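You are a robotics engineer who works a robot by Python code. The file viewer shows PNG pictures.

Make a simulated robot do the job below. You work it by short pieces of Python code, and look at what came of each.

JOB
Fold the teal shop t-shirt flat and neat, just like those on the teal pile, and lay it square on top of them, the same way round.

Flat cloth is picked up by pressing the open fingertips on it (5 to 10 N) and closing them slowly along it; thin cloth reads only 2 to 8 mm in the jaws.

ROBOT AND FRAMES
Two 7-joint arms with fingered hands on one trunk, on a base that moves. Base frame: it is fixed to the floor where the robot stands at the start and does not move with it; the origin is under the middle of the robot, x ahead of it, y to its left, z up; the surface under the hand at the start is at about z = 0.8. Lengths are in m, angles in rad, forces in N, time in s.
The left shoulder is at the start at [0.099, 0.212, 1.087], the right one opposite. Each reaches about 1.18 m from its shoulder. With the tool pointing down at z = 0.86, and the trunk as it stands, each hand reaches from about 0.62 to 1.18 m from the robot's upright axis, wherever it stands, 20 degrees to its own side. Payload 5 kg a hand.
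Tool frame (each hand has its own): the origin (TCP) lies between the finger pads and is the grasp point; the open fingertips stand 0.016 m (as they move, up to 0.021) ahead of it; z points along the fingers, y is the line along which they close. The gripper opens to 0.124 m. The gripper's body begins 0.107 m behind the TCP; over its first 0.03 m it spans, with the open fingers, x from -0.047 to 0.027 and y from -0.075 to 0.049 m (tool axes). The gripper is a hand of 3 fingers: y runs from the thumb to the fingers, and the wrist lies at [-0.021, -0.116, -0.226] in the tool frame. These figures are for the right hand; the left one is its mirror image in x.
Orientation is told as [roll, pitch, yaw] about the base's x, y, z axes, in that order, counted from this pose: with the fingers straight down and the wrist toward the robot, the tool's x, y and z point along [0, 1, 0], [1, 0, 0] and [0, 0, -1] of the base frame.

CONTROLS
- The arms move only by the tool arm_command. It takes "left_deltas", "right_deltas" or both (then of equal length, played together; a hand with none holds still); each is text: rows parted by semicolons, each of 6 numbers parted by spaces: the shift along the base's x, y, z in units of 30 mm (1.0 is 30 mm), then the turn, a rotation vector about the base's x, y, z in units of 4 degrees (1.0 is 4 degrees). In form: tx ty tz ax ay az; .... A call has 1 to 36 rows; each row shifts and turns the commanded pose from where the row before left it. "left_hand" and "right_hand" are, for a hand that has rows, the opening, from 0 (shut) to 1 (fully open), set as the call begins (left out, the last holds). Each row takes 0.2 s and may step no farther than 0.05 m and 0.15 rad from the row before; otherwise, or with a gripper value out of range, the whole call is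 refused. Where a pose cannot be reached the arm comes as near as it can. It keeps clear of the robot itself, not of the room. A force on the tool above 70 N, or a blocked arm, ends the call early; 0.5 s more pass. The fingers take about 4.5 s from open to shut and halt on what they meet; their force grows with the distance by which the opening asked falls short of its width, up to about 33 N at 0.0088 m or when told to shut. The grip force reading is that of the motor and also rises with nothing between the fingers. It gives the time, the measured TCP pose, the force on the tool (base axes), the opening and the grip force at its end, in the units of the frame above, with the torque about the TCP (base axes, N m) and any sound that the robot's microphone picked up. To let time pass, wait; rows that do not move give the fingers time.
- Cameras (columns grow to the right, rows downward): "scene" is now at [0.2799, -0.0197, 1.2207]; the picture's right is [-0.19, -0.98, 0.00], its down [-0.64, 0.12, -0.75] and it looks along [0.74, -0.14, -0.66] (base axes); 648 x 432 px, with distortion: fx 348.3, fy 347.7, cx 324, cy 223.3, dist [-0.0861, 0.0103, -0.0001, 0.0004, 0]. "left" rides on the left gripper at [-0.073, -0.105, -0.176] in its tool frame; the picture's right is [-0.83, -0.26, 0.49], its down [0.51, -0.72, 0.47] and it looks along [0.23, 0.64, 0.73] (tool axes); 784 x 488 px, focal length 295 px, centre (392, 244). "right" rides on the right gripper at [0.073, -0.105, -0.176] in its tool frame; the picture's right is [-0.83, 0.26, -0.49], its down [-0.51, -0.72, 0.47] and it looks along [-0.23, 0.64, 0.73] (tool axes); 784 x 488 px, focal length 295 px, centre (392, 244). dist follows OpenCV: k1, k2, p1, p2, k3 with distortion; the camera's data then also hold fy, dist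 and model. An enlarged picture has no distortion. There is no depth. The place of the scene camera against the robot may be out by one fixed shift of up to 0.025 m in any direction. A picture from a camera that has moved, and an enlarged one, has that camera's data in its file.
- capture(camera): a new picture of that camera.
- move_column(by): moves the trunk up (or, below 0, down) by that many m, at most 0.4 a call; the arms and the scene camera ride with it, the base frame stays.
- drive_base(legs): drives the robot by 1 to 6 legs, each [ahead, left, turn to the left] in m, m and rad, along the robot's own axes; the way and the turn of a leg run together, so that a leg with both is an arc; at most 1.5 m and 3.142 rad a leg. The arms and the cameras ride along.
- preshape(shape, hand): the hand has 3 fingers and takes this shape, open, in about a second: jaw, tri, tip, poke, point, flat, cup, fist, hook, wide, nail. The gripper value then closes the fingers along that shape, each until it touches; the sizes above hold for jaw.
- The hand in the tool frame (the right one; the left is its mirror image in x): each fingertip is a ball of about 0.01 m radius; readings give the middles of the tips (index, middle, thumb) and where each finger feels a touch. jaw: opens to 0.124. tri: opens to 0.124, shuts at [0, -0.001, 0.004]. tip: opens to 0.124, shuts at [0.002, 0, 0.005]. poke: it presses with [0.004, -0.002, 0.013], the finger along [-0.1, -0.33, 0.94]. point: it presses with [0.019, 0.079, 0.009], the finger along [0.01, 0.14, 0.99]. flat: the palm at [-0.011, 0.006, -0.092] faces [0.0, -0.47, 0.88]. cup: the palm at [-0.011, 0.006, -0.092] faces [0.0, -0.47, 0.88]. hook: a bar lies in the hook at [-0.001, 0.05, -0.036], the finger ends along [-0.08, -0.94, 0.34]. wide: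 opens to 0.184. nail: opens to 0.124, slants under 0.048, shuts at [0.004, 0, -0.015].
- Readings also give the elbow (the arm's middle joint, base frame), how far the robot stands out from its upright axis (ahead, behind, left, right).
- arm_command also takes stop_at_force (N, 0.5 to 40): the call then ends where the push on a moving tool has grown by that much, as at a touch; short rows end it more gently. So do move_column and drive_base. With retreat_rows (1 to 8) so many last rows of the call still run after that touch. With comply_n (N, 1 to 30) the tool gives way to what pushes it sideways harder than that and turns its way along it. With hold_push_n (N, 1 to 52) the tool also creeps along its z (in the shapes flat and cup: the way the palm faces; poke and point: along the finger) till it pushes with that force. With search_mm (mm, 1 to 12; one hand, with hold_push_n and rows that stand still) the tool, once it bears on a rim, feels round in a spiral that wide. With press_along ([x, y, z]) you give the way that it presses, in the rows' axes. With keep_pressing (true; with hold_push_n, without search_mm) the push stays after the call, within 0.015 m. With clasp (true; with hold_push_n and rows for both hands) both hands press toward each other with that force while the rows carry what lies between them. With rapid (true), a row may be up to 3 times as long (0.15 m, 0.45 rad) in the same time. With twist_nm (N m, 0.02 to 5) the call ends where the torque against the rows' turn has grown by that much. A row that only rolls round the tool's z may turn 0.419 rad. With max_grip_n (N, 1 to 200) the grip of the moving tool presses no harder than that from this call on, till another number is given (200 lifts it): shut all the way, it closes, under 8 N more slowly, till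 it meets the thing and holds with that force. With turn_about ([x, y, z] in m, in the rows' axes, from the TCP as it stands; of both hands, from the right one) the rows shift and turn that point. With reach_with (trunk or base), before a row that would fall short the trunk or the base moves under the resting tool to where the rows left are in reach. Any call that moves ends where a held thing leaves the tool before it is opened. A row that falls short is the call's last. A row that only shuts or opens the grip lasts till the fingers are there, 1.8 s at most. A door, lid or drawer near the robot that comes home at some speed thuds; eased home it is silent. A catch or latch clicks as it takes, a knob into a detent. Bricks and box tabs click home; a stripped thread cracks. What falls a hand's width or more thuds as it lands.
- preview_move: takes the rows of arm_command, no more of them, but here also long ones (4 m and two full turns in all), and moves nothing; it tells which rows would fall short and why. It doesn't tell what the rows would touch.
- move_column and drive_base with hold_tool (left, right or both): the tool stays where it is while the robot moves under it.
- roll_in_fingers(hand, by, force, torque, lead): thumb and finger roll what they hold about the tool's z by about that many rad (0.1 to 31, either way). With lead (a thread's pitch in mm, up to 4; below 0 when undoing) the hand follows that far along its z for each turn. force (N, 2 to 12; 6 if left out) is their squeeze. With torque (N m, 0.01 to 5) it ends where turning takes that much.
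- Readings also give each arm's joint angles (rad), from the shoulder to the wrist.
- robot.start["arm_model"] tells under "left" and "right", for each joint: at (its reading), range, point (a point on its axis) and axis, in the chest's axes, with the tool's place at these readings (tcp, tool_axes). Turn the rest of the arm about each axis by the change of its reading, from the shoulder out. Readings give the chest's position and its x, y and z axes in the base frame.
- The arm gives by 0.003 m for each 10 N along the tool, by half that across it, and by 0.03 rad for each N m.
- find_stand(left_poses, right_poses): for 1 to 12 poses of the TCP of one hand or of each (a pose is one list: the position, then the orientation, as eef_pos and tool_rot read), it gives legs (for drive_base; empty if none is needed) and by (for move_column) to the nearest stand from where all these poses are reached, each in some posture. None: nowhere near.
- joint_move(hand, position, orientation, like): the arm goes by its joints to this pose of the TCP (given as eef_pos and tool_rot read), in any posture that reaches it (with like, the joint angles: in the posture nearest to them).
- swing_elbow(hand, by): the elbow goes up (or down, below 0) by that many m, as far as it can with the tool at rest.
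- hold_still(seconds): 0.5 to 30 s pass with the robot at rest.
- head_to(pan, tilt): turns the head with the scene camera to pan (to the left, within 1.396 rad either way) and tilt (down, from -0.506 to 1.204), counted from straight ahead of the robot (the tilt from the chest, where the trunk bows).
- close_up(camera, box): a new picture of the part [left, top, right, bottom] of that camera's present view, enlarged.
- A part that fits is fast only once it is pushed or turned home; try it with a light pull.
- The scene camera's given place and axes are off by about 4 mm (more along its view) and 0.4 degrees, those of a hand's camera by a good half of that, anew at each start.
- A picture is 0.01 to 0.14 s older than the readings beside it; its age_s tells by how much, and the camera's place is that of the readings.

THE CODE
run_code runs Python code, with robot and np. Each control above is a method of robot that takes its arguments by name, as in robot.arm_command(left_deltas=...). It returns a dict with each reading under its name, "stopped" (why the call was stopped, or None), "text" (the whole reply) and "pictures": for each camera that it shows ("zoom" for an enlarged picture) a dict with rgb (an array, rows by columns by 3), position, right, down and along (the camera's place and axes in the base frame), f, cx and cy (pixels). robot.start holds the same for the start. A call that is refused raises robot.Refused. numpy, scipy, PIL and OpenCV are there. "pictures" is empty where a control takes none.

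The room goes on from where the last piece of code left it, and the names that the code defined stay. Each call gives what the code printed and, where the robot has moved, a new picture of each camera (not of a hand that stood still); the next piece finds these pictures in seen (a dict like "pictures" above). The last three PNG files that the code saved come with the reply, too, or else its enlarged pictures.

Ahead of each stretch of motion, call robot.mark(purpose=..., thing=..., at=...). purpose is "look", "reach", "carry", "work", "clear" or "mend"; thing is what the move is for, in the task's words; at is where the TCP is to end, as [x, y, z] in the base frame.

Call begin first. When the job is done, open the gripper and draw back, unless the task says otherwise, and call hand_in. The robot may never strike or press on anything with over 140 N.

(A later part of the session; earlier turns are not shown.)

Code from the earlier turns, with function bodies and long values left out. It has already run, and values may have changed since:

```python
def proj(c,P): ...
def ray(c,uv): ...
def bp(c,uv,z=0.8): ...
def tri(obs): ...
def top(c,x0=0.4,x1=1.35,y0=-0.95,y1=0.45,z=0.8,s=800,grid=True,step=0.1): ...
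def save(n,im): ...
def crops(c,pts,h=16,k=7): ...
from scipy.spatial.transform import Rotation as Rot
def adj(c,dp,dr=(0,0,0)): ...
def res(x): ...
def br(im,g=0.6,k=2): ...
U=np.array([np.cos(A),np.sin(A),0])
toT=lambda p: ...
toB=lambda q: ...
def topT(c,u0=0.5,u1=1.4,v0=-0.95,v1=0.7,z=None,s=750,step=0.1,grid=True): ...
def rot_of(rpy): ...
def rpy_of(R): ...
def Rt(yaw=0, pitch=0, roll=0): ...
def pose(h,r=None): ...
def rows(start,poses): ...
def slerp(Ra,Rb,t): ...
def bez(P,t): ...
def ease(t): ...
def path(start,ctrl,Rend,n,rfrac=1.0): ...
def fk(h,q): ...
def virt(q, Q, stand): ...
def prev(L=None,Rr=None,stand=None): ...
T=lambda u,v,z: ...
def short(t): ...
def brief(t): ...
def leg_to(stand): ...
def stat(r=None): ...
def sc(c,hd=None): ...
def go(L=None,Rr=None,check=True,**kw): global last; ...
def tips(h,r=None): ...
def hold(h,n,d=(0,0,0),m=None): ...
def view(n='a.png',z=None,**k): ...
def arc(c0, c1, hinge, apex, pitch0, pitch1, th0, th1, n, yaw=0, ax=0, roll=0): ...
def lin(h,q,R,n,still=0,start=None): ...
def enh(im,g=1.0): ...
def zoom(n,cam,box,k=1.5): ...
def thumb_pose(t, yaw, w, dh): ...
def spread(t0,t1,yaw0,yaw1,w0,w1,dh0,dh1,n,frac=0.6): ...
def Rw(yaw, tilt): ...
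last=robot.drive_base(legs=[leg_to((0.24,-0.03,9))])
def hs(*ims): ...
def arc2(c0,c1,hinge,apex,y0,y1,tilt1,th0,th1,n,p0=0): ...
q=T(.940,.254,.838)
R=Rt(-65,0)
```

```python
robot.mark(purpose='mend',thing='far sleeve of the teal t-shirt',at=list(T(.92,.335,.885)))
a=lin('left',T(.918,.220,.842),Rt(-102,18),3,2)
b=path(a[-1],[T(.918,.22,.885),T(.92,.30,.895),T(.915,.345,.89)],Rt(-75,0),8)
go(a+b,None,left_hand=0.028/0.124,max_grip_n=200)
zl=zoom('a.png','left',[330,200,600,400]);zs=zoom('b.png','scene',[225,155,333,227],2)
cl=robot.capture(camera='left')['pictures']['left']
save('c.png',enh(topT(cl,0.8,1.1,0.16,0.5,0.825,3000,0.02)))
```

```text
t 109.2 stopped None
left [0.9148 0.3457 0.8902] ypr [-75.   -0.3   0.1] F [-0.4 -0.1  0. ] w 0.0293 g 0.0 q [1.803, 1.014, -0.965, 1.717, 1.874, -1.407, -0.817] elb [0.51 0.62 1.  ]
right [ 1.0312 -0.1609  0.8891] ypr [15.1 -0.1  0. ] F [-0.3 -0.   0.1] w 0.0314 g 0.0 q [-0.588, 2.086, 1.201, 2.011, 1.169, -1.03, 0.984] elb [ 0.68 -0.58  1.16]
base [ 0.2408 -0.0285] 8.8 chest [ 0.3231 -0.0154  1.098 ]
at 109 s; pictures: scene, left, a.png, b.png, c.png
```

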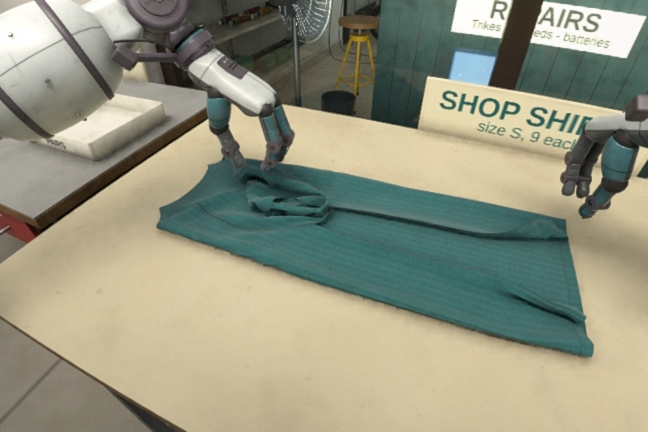

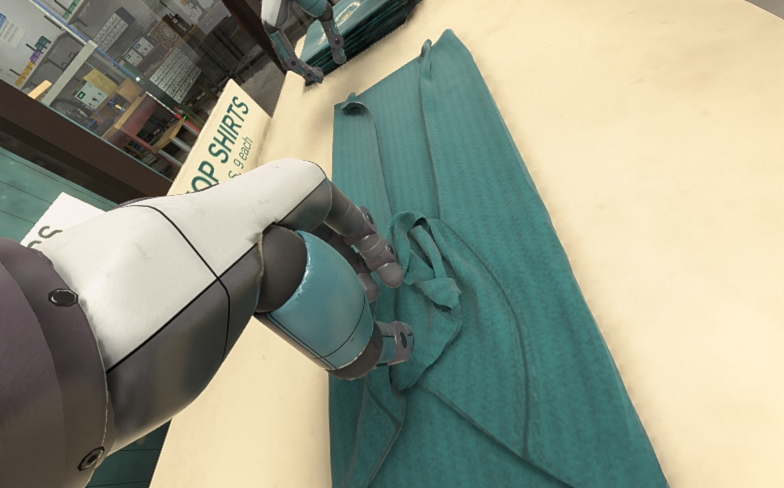

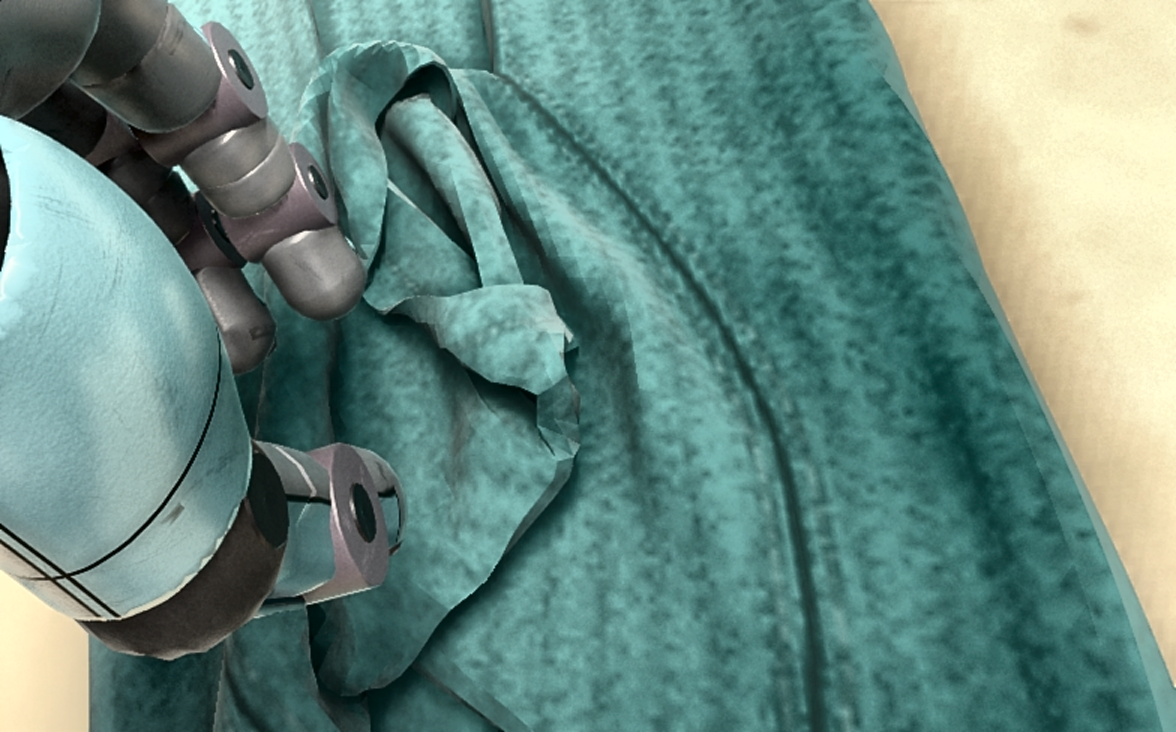

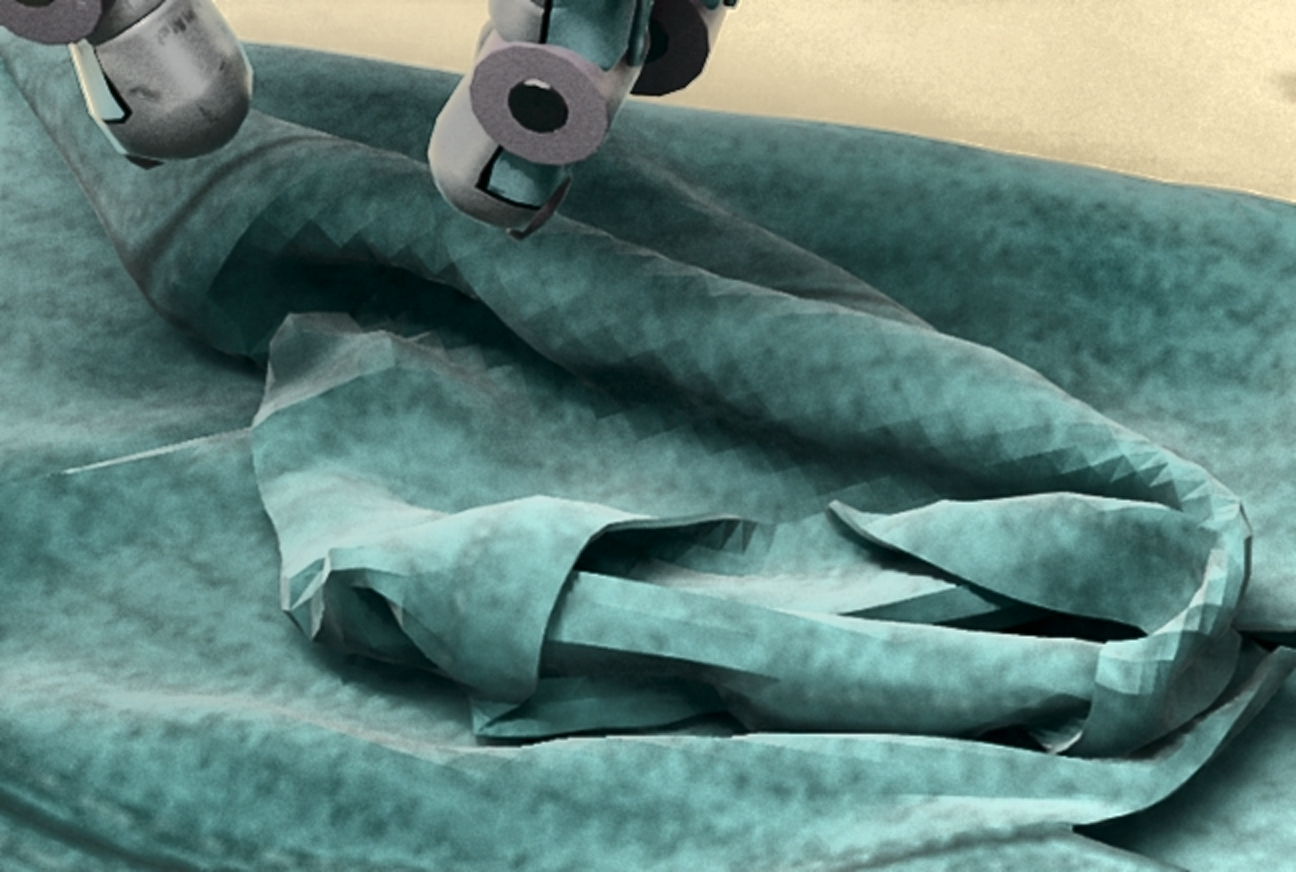

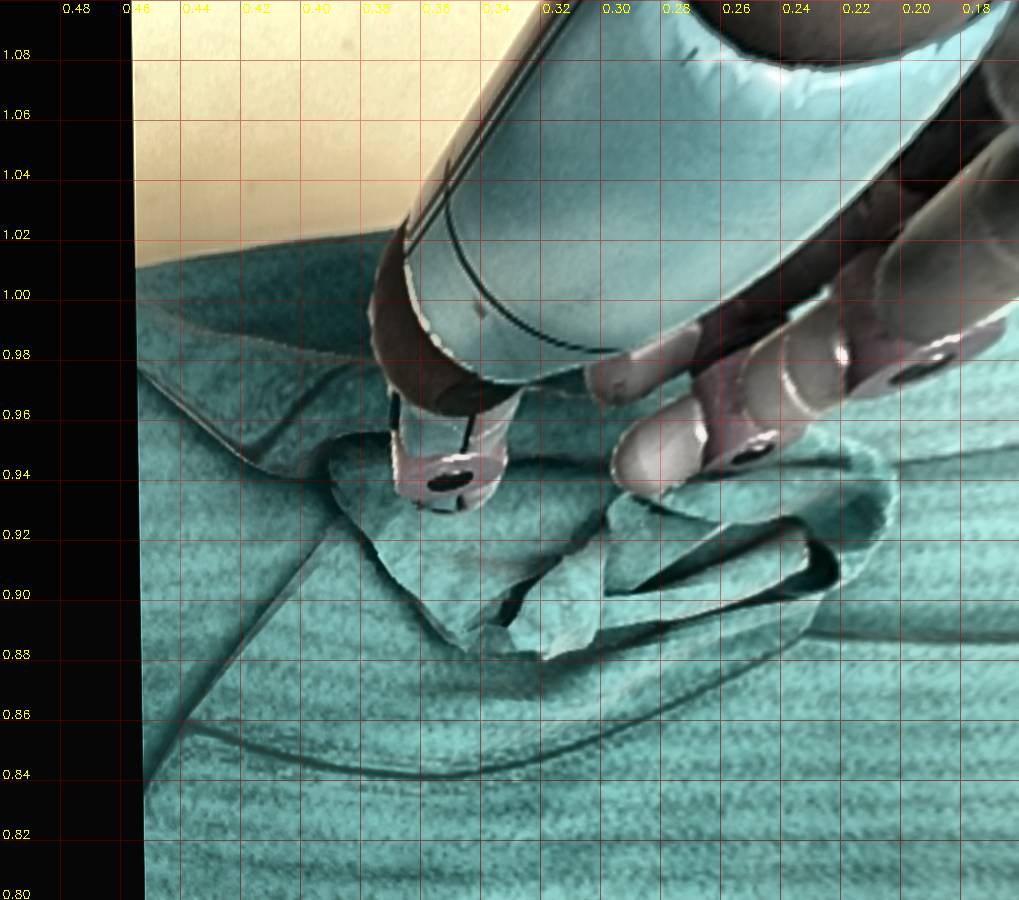

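```python
for nm,a,b in [('ear edge',(484,287),(600,528)),('ear apex',(385,313),(745,522)),('crumple',(575,452),(288,605)),('base',(578,345),(478,738)),('ear l',(540,392),(333,552))]:
    p,e=tri([(zl,np.array(a)/1.5),(zs,np.array(b)/2)]);print(nm,toT(p),np.round(e,4))
def Ru(roll,R): return Rot.from_rotvec(U*np.radians(roll)).as_matrix()@R
L=[(T(.893,.322,.835),Rt(-15)),(T(1.02,.335,.97),Rt(-5)),(T(1.13,.34,.96),Ru(-15,Rt(5))),(T(1.13,.34,.96),Ru(-15,Rt(5))),(T(1.05,.335,.975),Ru(-15,Rw(0,-10))),(T(.95,.33,.93),Ru(-15,Rw(-10,-20))),(T(.885,.327,.84),Ru(-10,Rw(-17,-30)))]
for yw,rl in((15,30),(30,30),(30,20)):
  Rr=[pose('right'),pose('right'),(T(1.13,.14,.93),Ru(rl,Rt(yw))),(T(1.12,.225,.885),Ru(rl,Rt(yw))),(T(1.05,.222,.93),Ru(rl,Rt(yw+10,-5))),(T(.96,.218,.89),Ru(10,Rt(45,-20))),(T(.91,.215,.835),Rt(55,-30))]
  print(yw,rl,brief(prev(L,Rr)))
```

```text
ear edge [0.8973 0.305  0.8367] [0.0012 0.0012]
ear apex [0.9294 0.2978 0.8201] [0.0019 0.0019]
crumple [0.8829 0.347  0.8225] [0.002 0.002]
base [0.8809 0.3159 0.8096] [0.0021 0.0021]
ear l [0.8839 0.3371 0.8356] [0.0031 0.0031]
15 30 r:row 4, 5, 6 (row 4: joint 2 at its end (1 is at the shoulder); short by 0.071 m and 0
30 30 r:row 4, 5 (row 4: joint 2 at its end (1 is at the shoulder); short by 0.055 m and 0.0 
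30 20 r:row 4, 5, 6 (row 4: joint 2 at its end (1 is at the shoulder); short by 0.092 m and 0
at 109 s; pictures: scene
```

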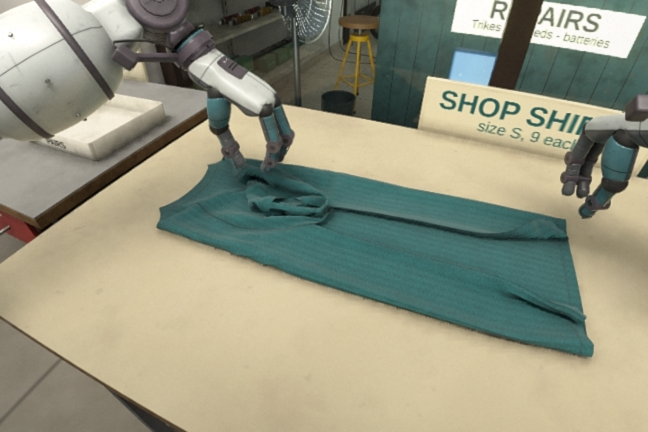

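```python
def chest(r=None):
    r=r or last;return np.array(r['chest position']),np.array(r['chest axes']).T
def fkb(h,q,ch=None):
    c,Rc=ch or chest();p,R,pts=fk(h,q);return c+Rc@p,Rc@R,[c+Rc@a for a in pts]
for h in('left','right'):
    p,R,pts=fkb(h,last[h+'_joint angles']);print(h,p-pose(h)[0],pts[3]-last[h+'_elbow'])
ql=last['left_joint angles'];print(fk('left',ql)[0],fk('right',ql)[0])
Ls=[(T(.893,.322,.835),Rt(-15)),(T(1.02,.335,.97),Rt(-5)),(T(1.13,.34,.96),Ru(-15,Rt(5))),(T(1.13,.34,.96),Ru(-15,Rt(5))),(T(1.05,.335,.975),Ru(-15,Rw(0,-10))),(T(.95,.33,.93),Ru(-15,Rw(-10,-20))),(T(.885,.327,.84),Ru(-10,Rw(-17,-30)))]
yw,rl=25,30
Rs=[(T(1.05,-.05,.93),Rt(25)),(T(1.08,.05,.93),Rt(25)),(T(1.13,.14,.93),Ru(rl,Rt(yw))),(T(1.12,.225,.885),Ru(rl,Rt(yw))),(T(1.05,.222,.93),Ru(rl,Rt(yw+10,-5))),(T(.96,.218,.89),Ru(10,Rt(45,-20))),(T(.91,.215,.835),Rt(55,-30))]
for st in [(0.24,-0.03,20),(0.24,-0.03,30),(0.24,-0.1,35),(0.24,-0.1,45),(0.25,-0.15,45)]:
    print(st,brief(prev(Ls,Rs,st)))
def hf(yl,yr,tl=30):
    L=[];Rr=[]
    for v,z,t in[(-.168,.88,-10),(-.168,.815,-15),(0,1.03,0),(.145,1.08,10),(.32,1.02,20),(.447,.84,tl),(.47,.9,tl*.6)]:
        L.append((T(.835-.038*(v+.168),v,z),Ru(-t,Rt(yl))));Rr.append((T(1.06-.038*(v+.168),v+.008,z),Ru(-t,Rt(yr))))
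    return L,Rr
for st in [(0.24,-0.1,45),(0.25,-0.25,45),(0.25,-0.4,45),(0.25,-0.25,55),(0.25,-0.1,55)]:
    print(st,[l[:150] for l in short(prev(*hf(82,102),st))])
```

```text
left [0.0004 0.0004 0.0001] [-0.0005 -0.0002  0.    ]
right [-0.     -0.0001 -0.0006] [0.0005 0.     0.0002]
[0.6394 0.2672 0.2099] [ 0.6394 -0.267   0.2099]
(0.24, -0.03, 20) OK
(0.24, -0.03, 30) OK
(0.24, -0.1, 35) OK
(0.24, -0.1, 45) OK
(0.25, -0.15, 45) OK
(0.24, -0.1, 45) ['left hand would fall short: row 1, 2, 3 (row 1: joint 2, 6 at its end (1 is at the shoulder); short by 0.134 m and 0.349 rad; another posture of the a']
(0.25, -0.25, 45) ['left hand would fall short: row 1, 2, 3 (row 1: joint 2, 6 at its end (1 is at the shoulder); short by 0.022 m and 0.07 rad; another posture of the ar', 'right hand would fall short: row 5, 6, 7 (row 5: joint 2 at its end (1 is at the shoulder); short by 0.097 m and 0.087 rad; no clear posture reaches t']
(0.25, -0.4, 45) ['right hand would fall short: row 4, 5, 6, 7 (row 4: joint 2 at its end (1 is at the shoulder); short by 0.042 m and 0.035 rad; no clear posture reache']
(0.25, -0.25, 55) ['left hand would fall short: row 1, 2, 3 (row 1: joint 2, 6 at its end (1 is at the shoulder); short by 0.083 m and 0.209 rad; another posture of the a', 'right hand would fall short: row 6, 7 (row 6: the arm is stretched; short by 0.089 m and 0.07 rad; no clear posture reaches the last pose from here; i']
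(0.25, -0.1, 55) ['left hand would fall short: row 1, 2, 3 (row 1: joint 2, 6 at its end (1 is at the shoulder); short by 0.198 m and 0.419 rad; another posture of the a']
at 109 s; pictures: scene
```

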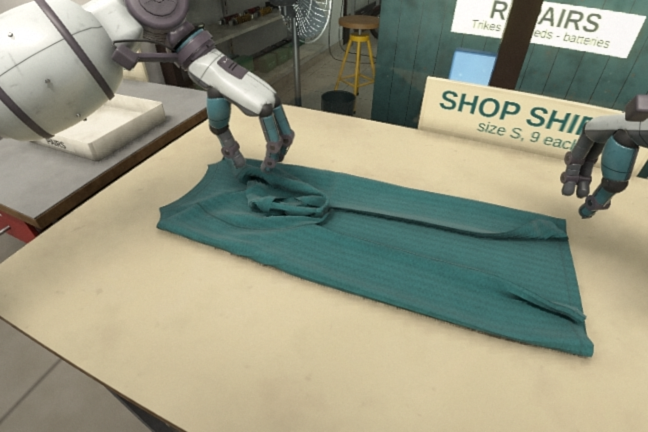

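```python
q=T(.897,.319,.833);R=Rt(-20,0)
robot.mark(purpose='mend',thing='tip of the far sleeve of the teal t-shirt',at=list(q))
go(path(pose('left'),[T(.90,.325,.885),q+[0,0,.035],q],R,10),None,left_hand=0.033/0.124)
zs=zoom('a.png','scene',[200,130,350,230])
go(hold('left',8,(-0.006,0.002,0),5),None,left_hand=0,check=False)
print(last['left_fingertips'])
zs=zoom('b.png','scene',[200,130,350,230]);zoom('c.png','left',[330,220,540,380]);
```

```text
t 111.6 stopped None
left [0.8967 0.3178 0.8328] ypr [-20.    0.1  -0.2] F [-0.4  0.1  0.5] w 0.0331 g 0.1 q [1.724, 1.147, -1.068, 2.096, 1.182, -1.124, 0.431] elb [0.45 0.65 1.  ]
right [ 1.0313 -0.1608  0.8891] ypr [15.2 -0.1 -0. ] F [-0.2  0.   0.4] w 0.0314 g 0.1 q [-0.588, 2.086, 1.201, 2.011, 1.169, -1.03, 0.984] elb [ 0.68 -0.58  1.17]
base [ 0.2408 -0.0285] 8.8 chest [ 0.3231 -0.0154  1.0981]
t 113.8 stopped None
left [0.891  0.3197 0.8328] ypr [-20.1   0.1  -0.1] F [-0.1 -0.1  0.2] w 0.0 g 22.8 q [1.719, 1.161, -1.065, 2.108, 1.185, -1.121, 0.429] elb [0.44 0.65 1.  ]
right [ 1.0313 -0.1608  0.889 ] ypr [15.2 -0.1 -0. ] F [ 0.  -0.3  0. ] w 0.0314 g 0.1 q [-0.588, 2.086, 1.201, 2.011, 1.169, -1.03, 0.984] elb [ 0.68 -0.58  1.17]
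base [ 0.2408 -0.0285] 8.8 chest [ 0.3232 -0.0153  1.0981]
[[-0.0085, 0.0049, 0.0053], [0.0151, 0.0025, 0.005], [0.0009, -0.0095, 0.0046]]
at 114 s; pictures: scene, left, a.png, b.png, c.png
```

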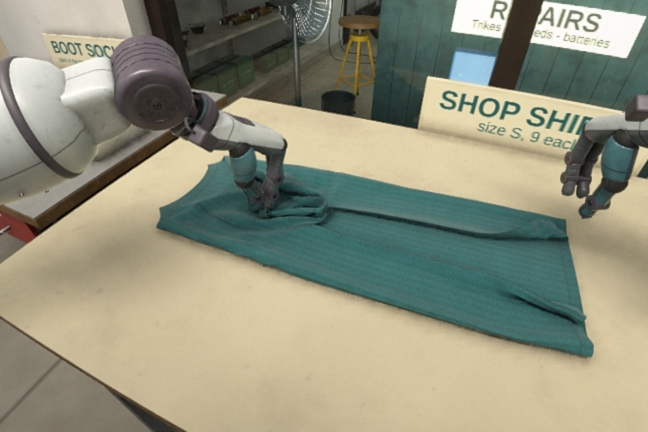

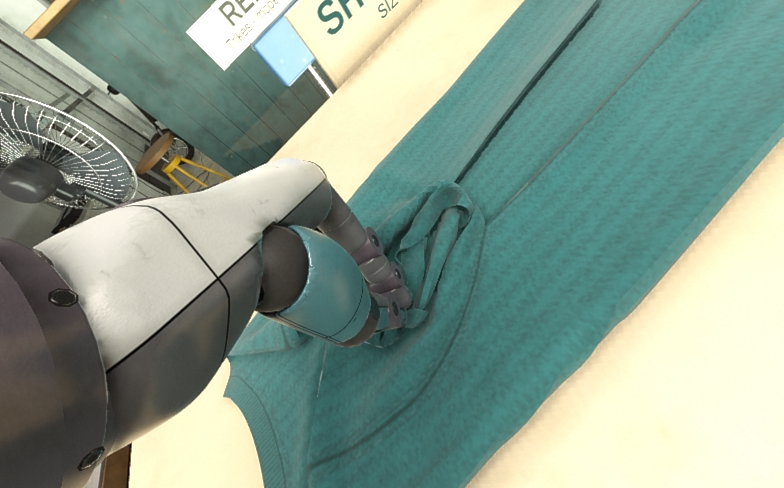

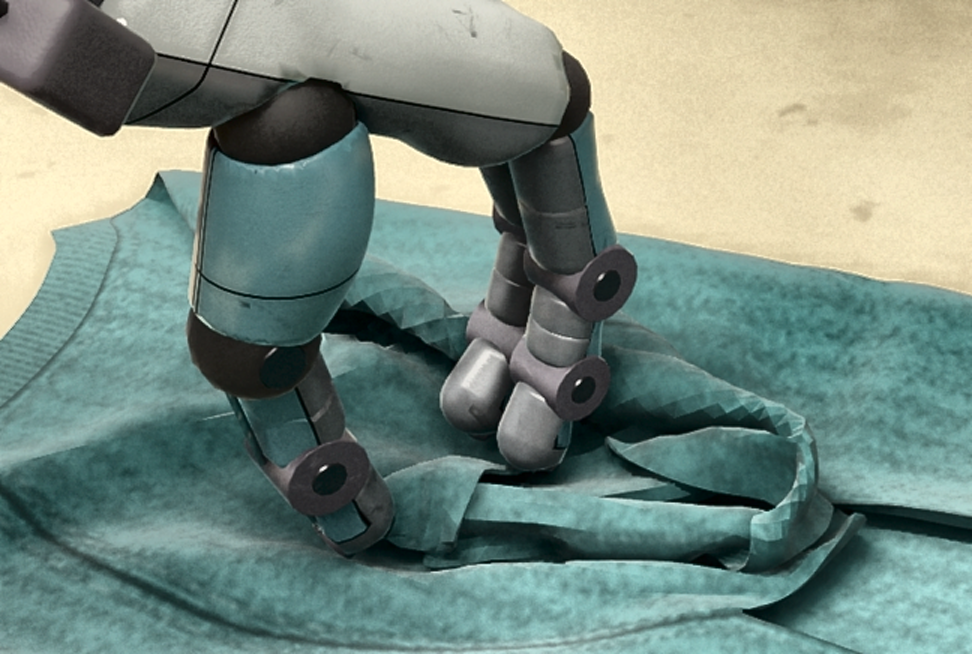

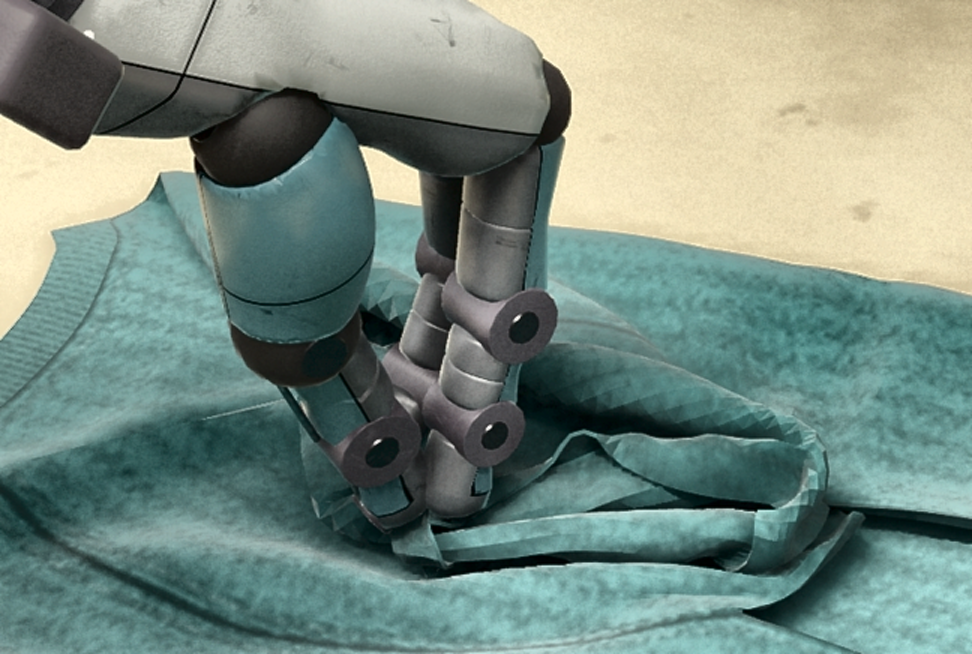

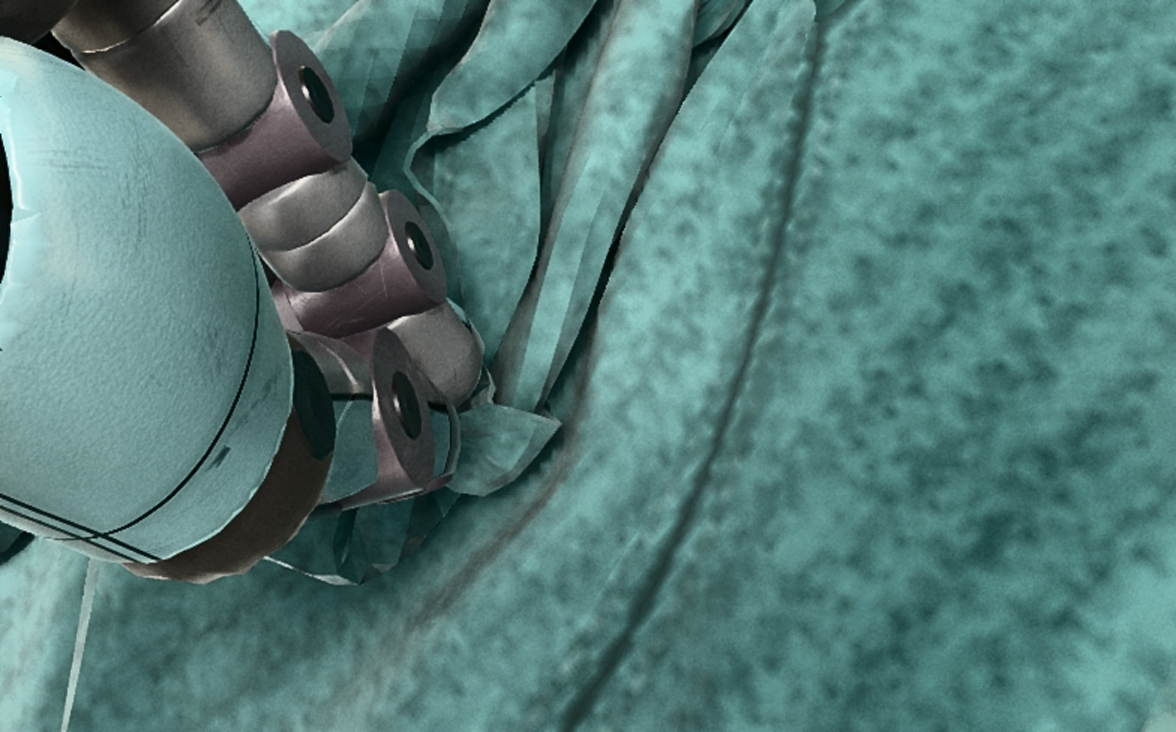

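```python
robot.mark(purpose='mend',thing='far sleeve of the teal t-shirt',at=list(T(1.125,.342,.985)))
go(path(pose('left'),[T(.91,.322,.93),T(1.02,.335,1.02),T(1.125,.342,.985)],Ru(-10,Rt(5)),14),None)
zs=zoom('a.png','scene',[200,30,440,220]);view('b.png',z=0.8)
```

```text
t 117.5 stopped None
left [1.1251 0.3424 0.9849] ypr [ 5.   1.1 -9.8] F [-0.3 -0.3  0.6] w 0.0 g 2.9 q [2.023, 0.737, -1.019, 1.443, 1.164, -1.361, 0.602] elb [0.63 0.55 1.04]
right [ 1.0314 -0.1608  0.889 ] ypr [15.2 -0.1 -0. ] F [-0.3 -0.  -0.2] w 0.0314 g 0.0 q [-0.588, 2.086, 1.201, 2.011, 1.169, -1.03, 0.984] elb [ 0.68 -0.58  1.17]
base [ 0.2408 -0.0285] 8.8 chest [ 0.3232 -0.0154  1.0981]
at 118 s; pictures: scene, left, a.png, b.png
```

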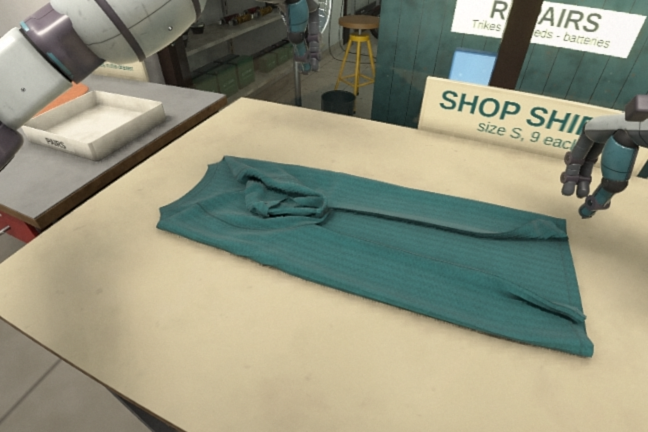

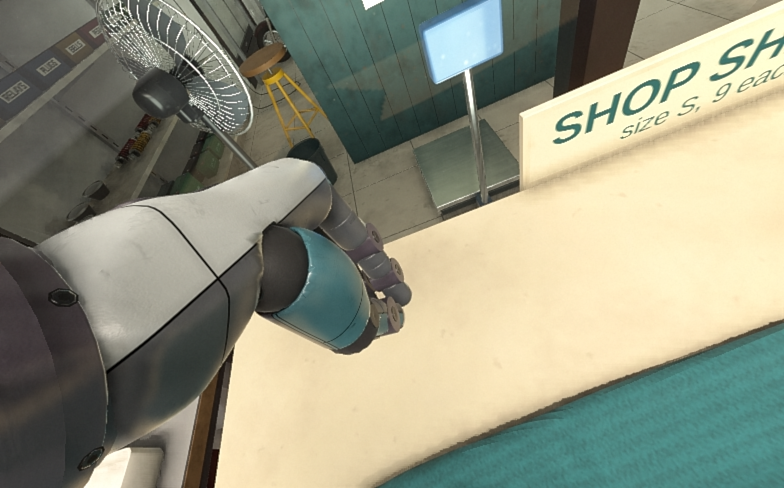

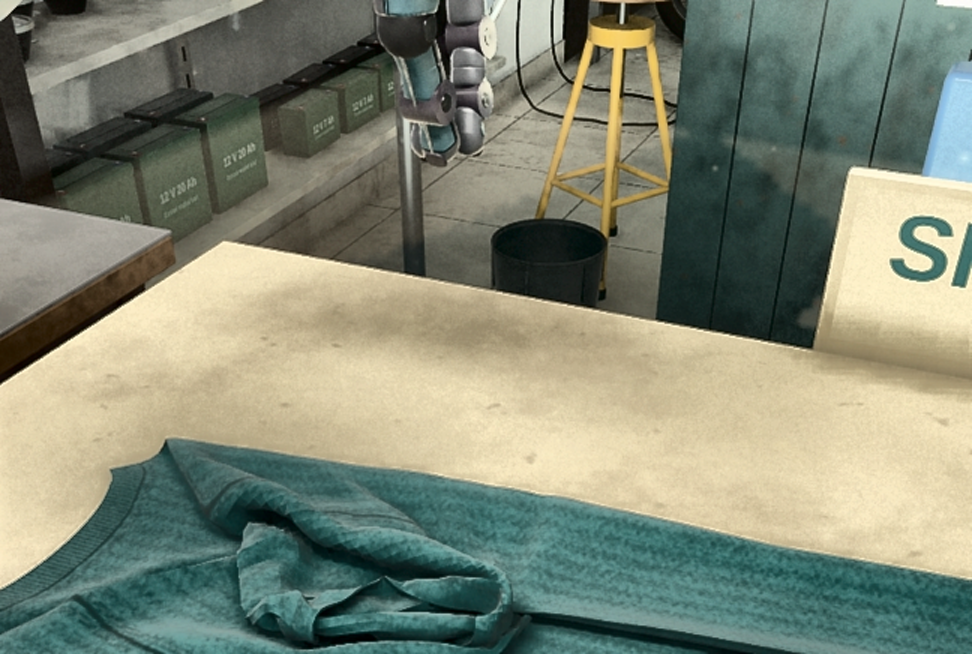

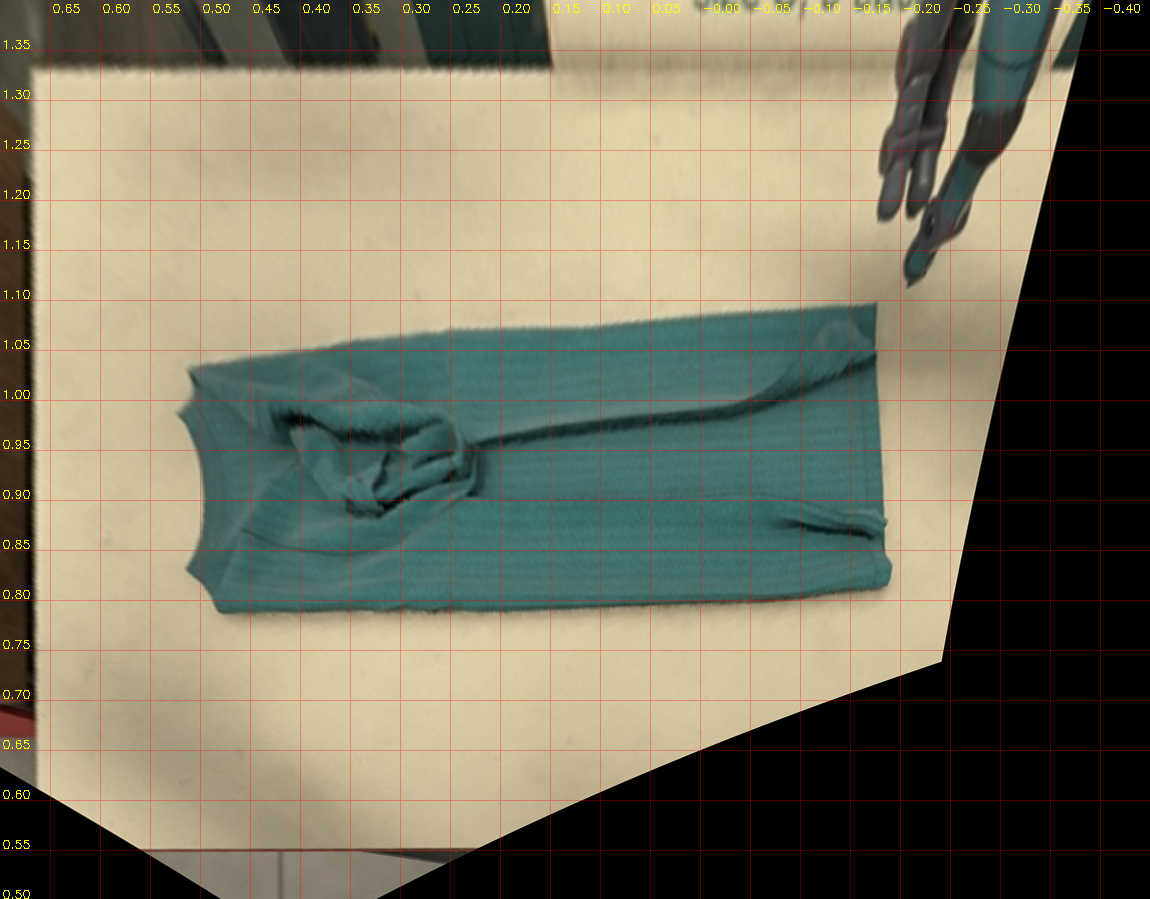

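```python
robot.mark(purpose='mend',thing='tip of the far sleeve of the teal t-shirt',at=list(T(.895,.325,.828)))
go(path(pose('left'),[T(.98,.335,.96),T(.90,.33,.91),T(.897,.328,.875)],Rt(-15),10),None,left_hand=0.038/0.124)
zl=zoom('a.png','left',[350,240,560,400]);zs=zoom('b.png','scene',[225,160,333,232],2)
cl=robot.capture(camera='left')['pictures']['left']
save('c.png',enh(topT(cl,0.8,1.1,0.16,0.5,0.825,3000,0.02)))
```

```text
t 120.0 stopped None
left [0.8969 0.3279 0.8751] ypr [-14.8   0.   -0.1] F [-0.3 -0.1  0.1] w 0.0389 g 0.2 q [1.777, 1.152, -1.037, 2.11, 1.19, -1.21, 0.518] elb [0.45 0.65 1.01]
right [ 1.0314 -0.1609  0.889 ] ypr [15.2 -0.1 -0. ] F [-0.2  0.   0.2] w 0.0314 g 0.1 q [-0.588, 2.086, 1.201, 2.011, 1.168, -1.03, 0.984] elb [ 0.68 -0.58  1.17]
base [ 0.2408 -0.0285] 8.8 chest [ 0.3231 -0.0155  1.0984]
at 120 s; pictures: scene, left, a.png, b.png, c.png
```

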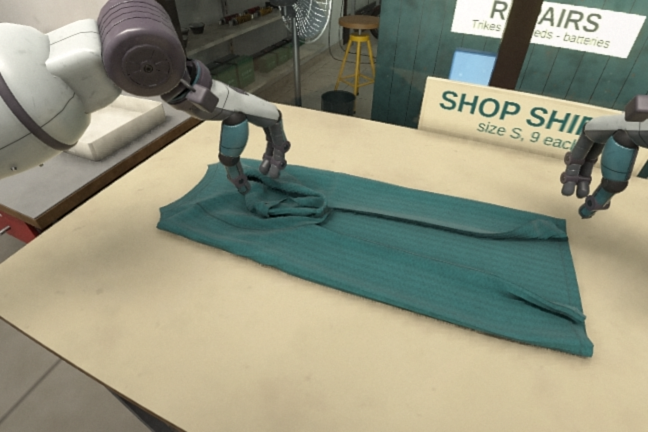

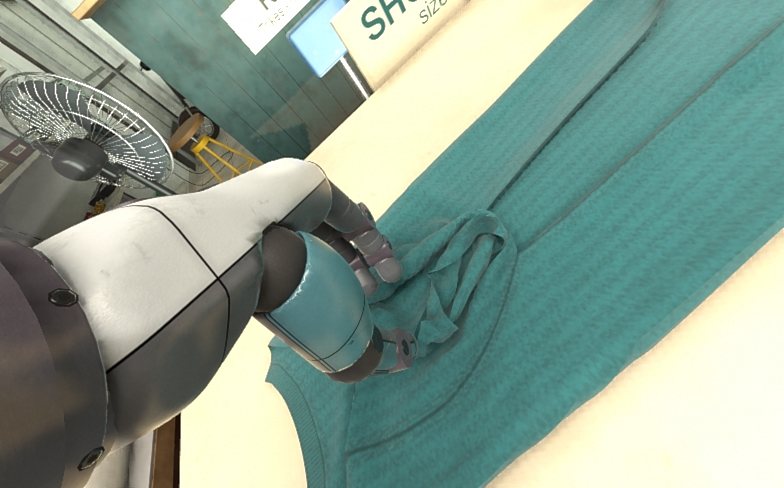

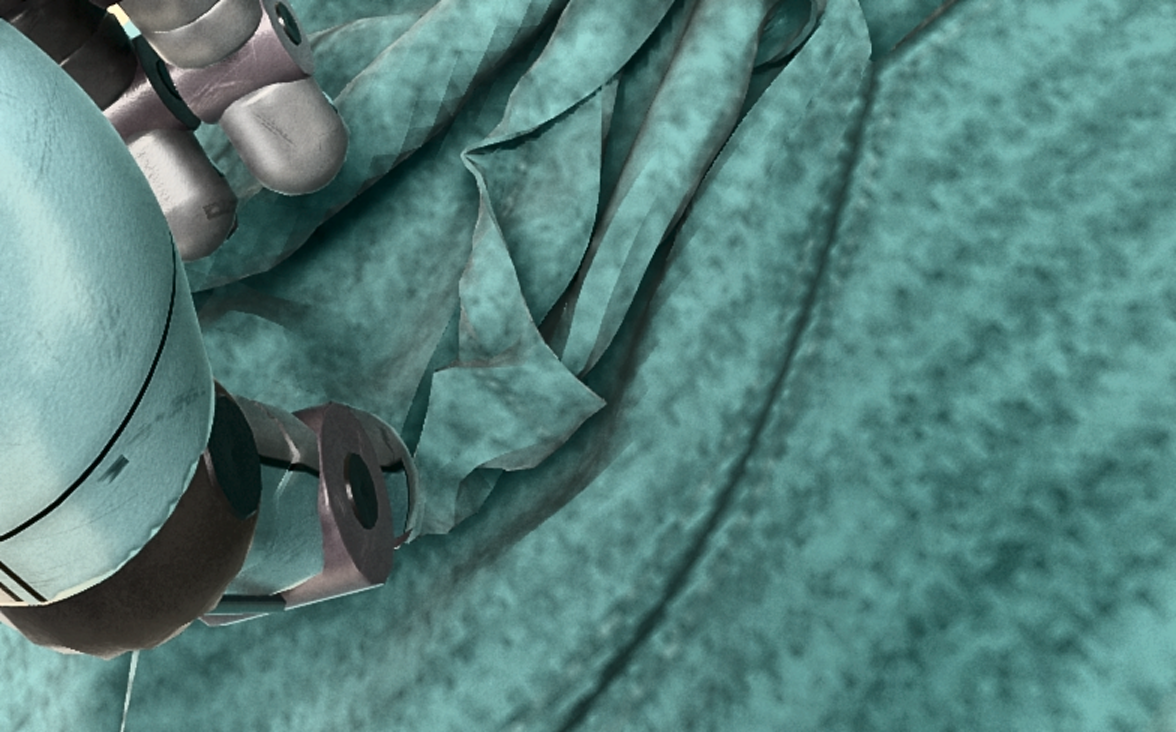

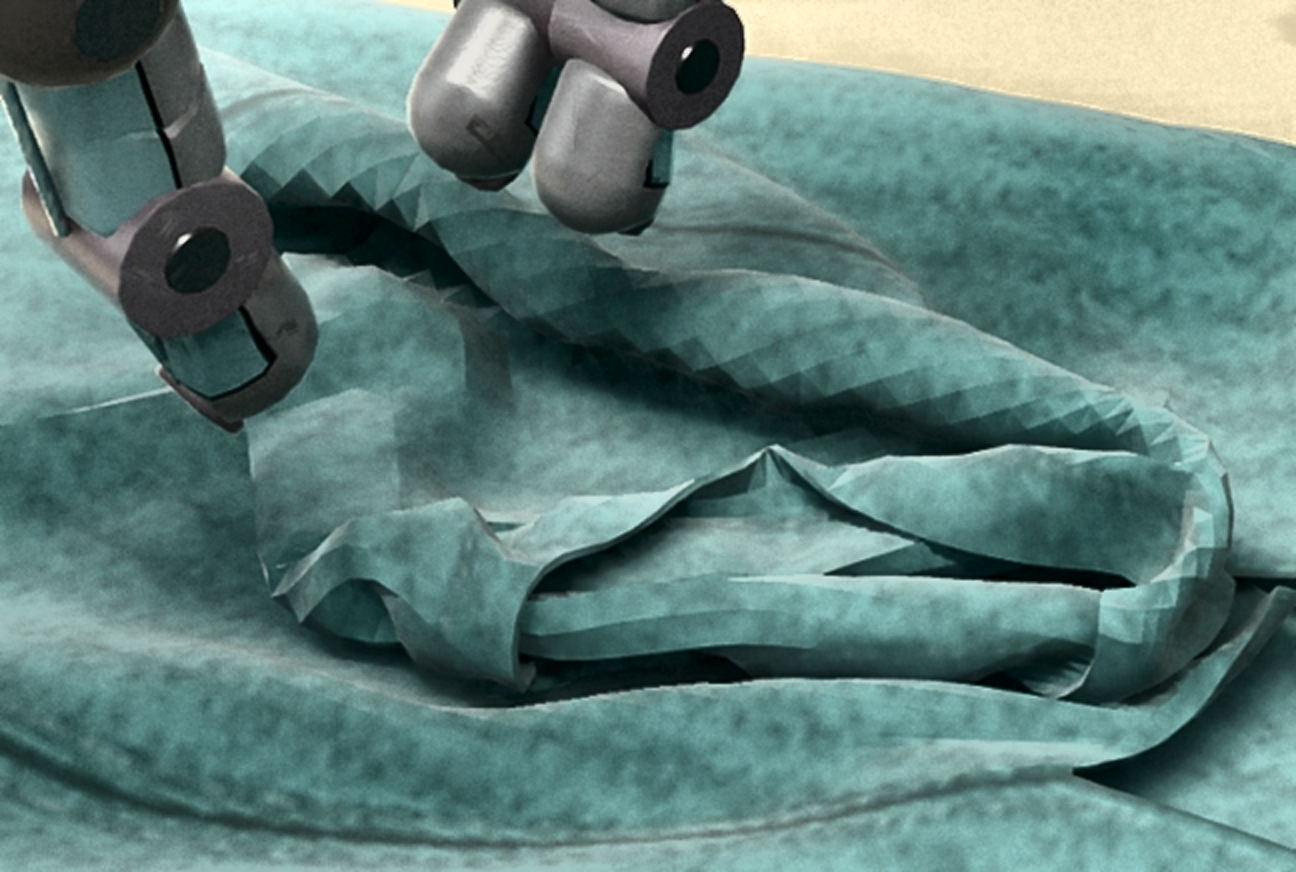

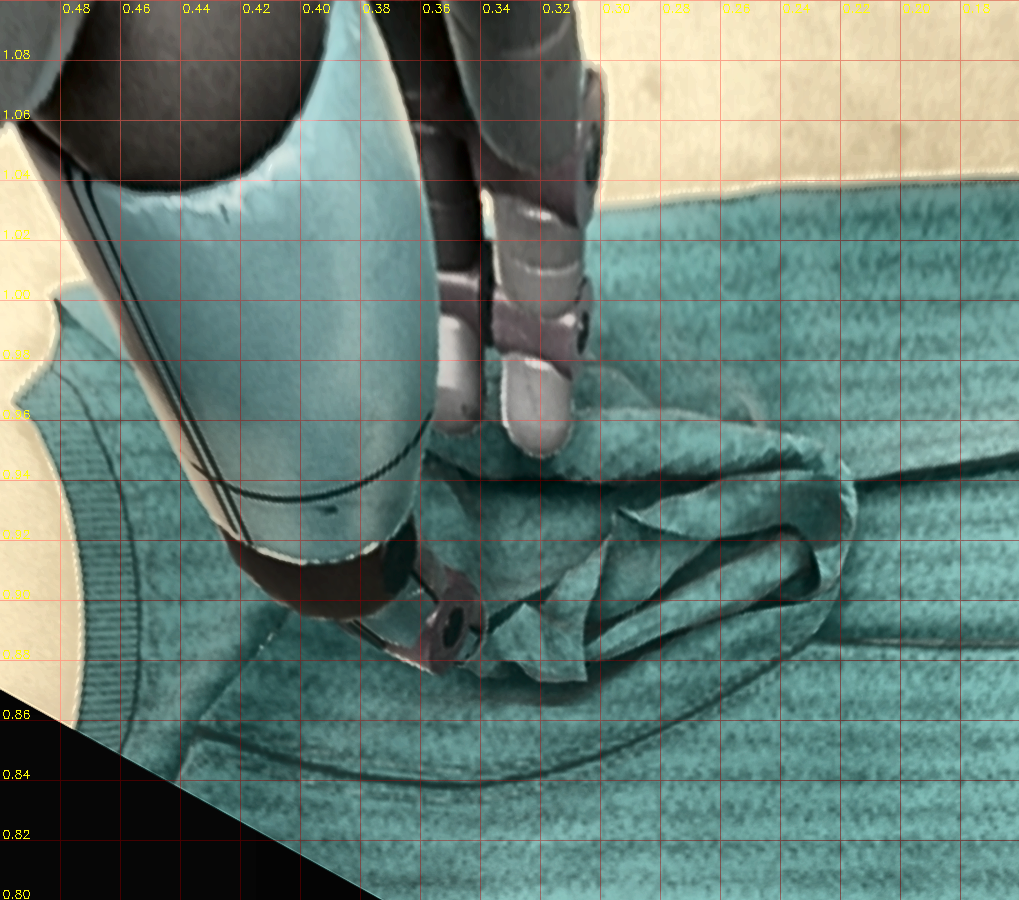

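```python
q=T(.891,.329,.826);R=Rt(-15,3)
go(lin('left',q,R,5),None,left_hand=0.032/0.124)
print(tips('left'))
zs=zoom('a.png','scene',[200,140,350,240])
go(hold('left',9,(-0.011,0.003,0),6),None,left_hand=0,check=False)
print(last['left_fingertips'])
zs=zoom('b.png','scene',[200,140,350,240]);zoom('c.png','left',[330,220,540,380]);
```

```text
t 121.6 stopped None
left [0.8918 0.3289 0.8257] ypr [-15.1   2.8  -0.2] F [-0.4 -0.   0. ] w 0.0302 g 0.0 q [1.737, 1.147, -1.086, 2.096, 1.155, -1.182, 0.515] elb [0.45 0.65 1.  ]
right [ 1.0314 -0.1608  0.8888] ypr [15.1 -0.1  0. ] F [-0.1 -0.1  0.3] w 0.0314 g 0.1 q [-0.588, 2.086, 1.201, 2.011, 1.169, -1.03, 0.984] elb [ 0.68 -0.58  1.16]
base [ 0.2408 -0.0285] 8.8 chest [ 0.3233 -0.0152  1.0979]
[[0.9149 0.3146 0.8192]
 [0.9196 0.3363 0.8201]
 [0.8659 0.3369 0.8223]]
t 123.8 stopped None
left [0.8805 0.3322 0.8261] ypr [-15.1   2.8  -0.2] F [-0.2 -0.3  0.1] w 0.0 g 33.4 q [1.728, 1.173, -1.08, 2.121, 1.162, -1.175, 0.518] elb [0.44 0.65 1.  ]
right [ 1.0313 -0.1608  0.889 ] ypr [15.2 -0.1 -0. ] F [-0.1 -0.   0.2] w 0.0314 g 0.0 q [-0.586, 2.086, 1.201, 2.012, 1.169, -1.03, 0.984] elb [ 0.68 -0.58  1.16]
base [ 0.2408 -0.0285] 8.8 chest [ 0.3232 -0.0153  1.0978]
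[[-0.0092, 0.0061, 0.0058], [0.0153, 0.0034, 0.0029], [0.0028, -0.0088, 0.0035]]
at 124 s; pictures: scene, left, a.png, b.png, c.png
```

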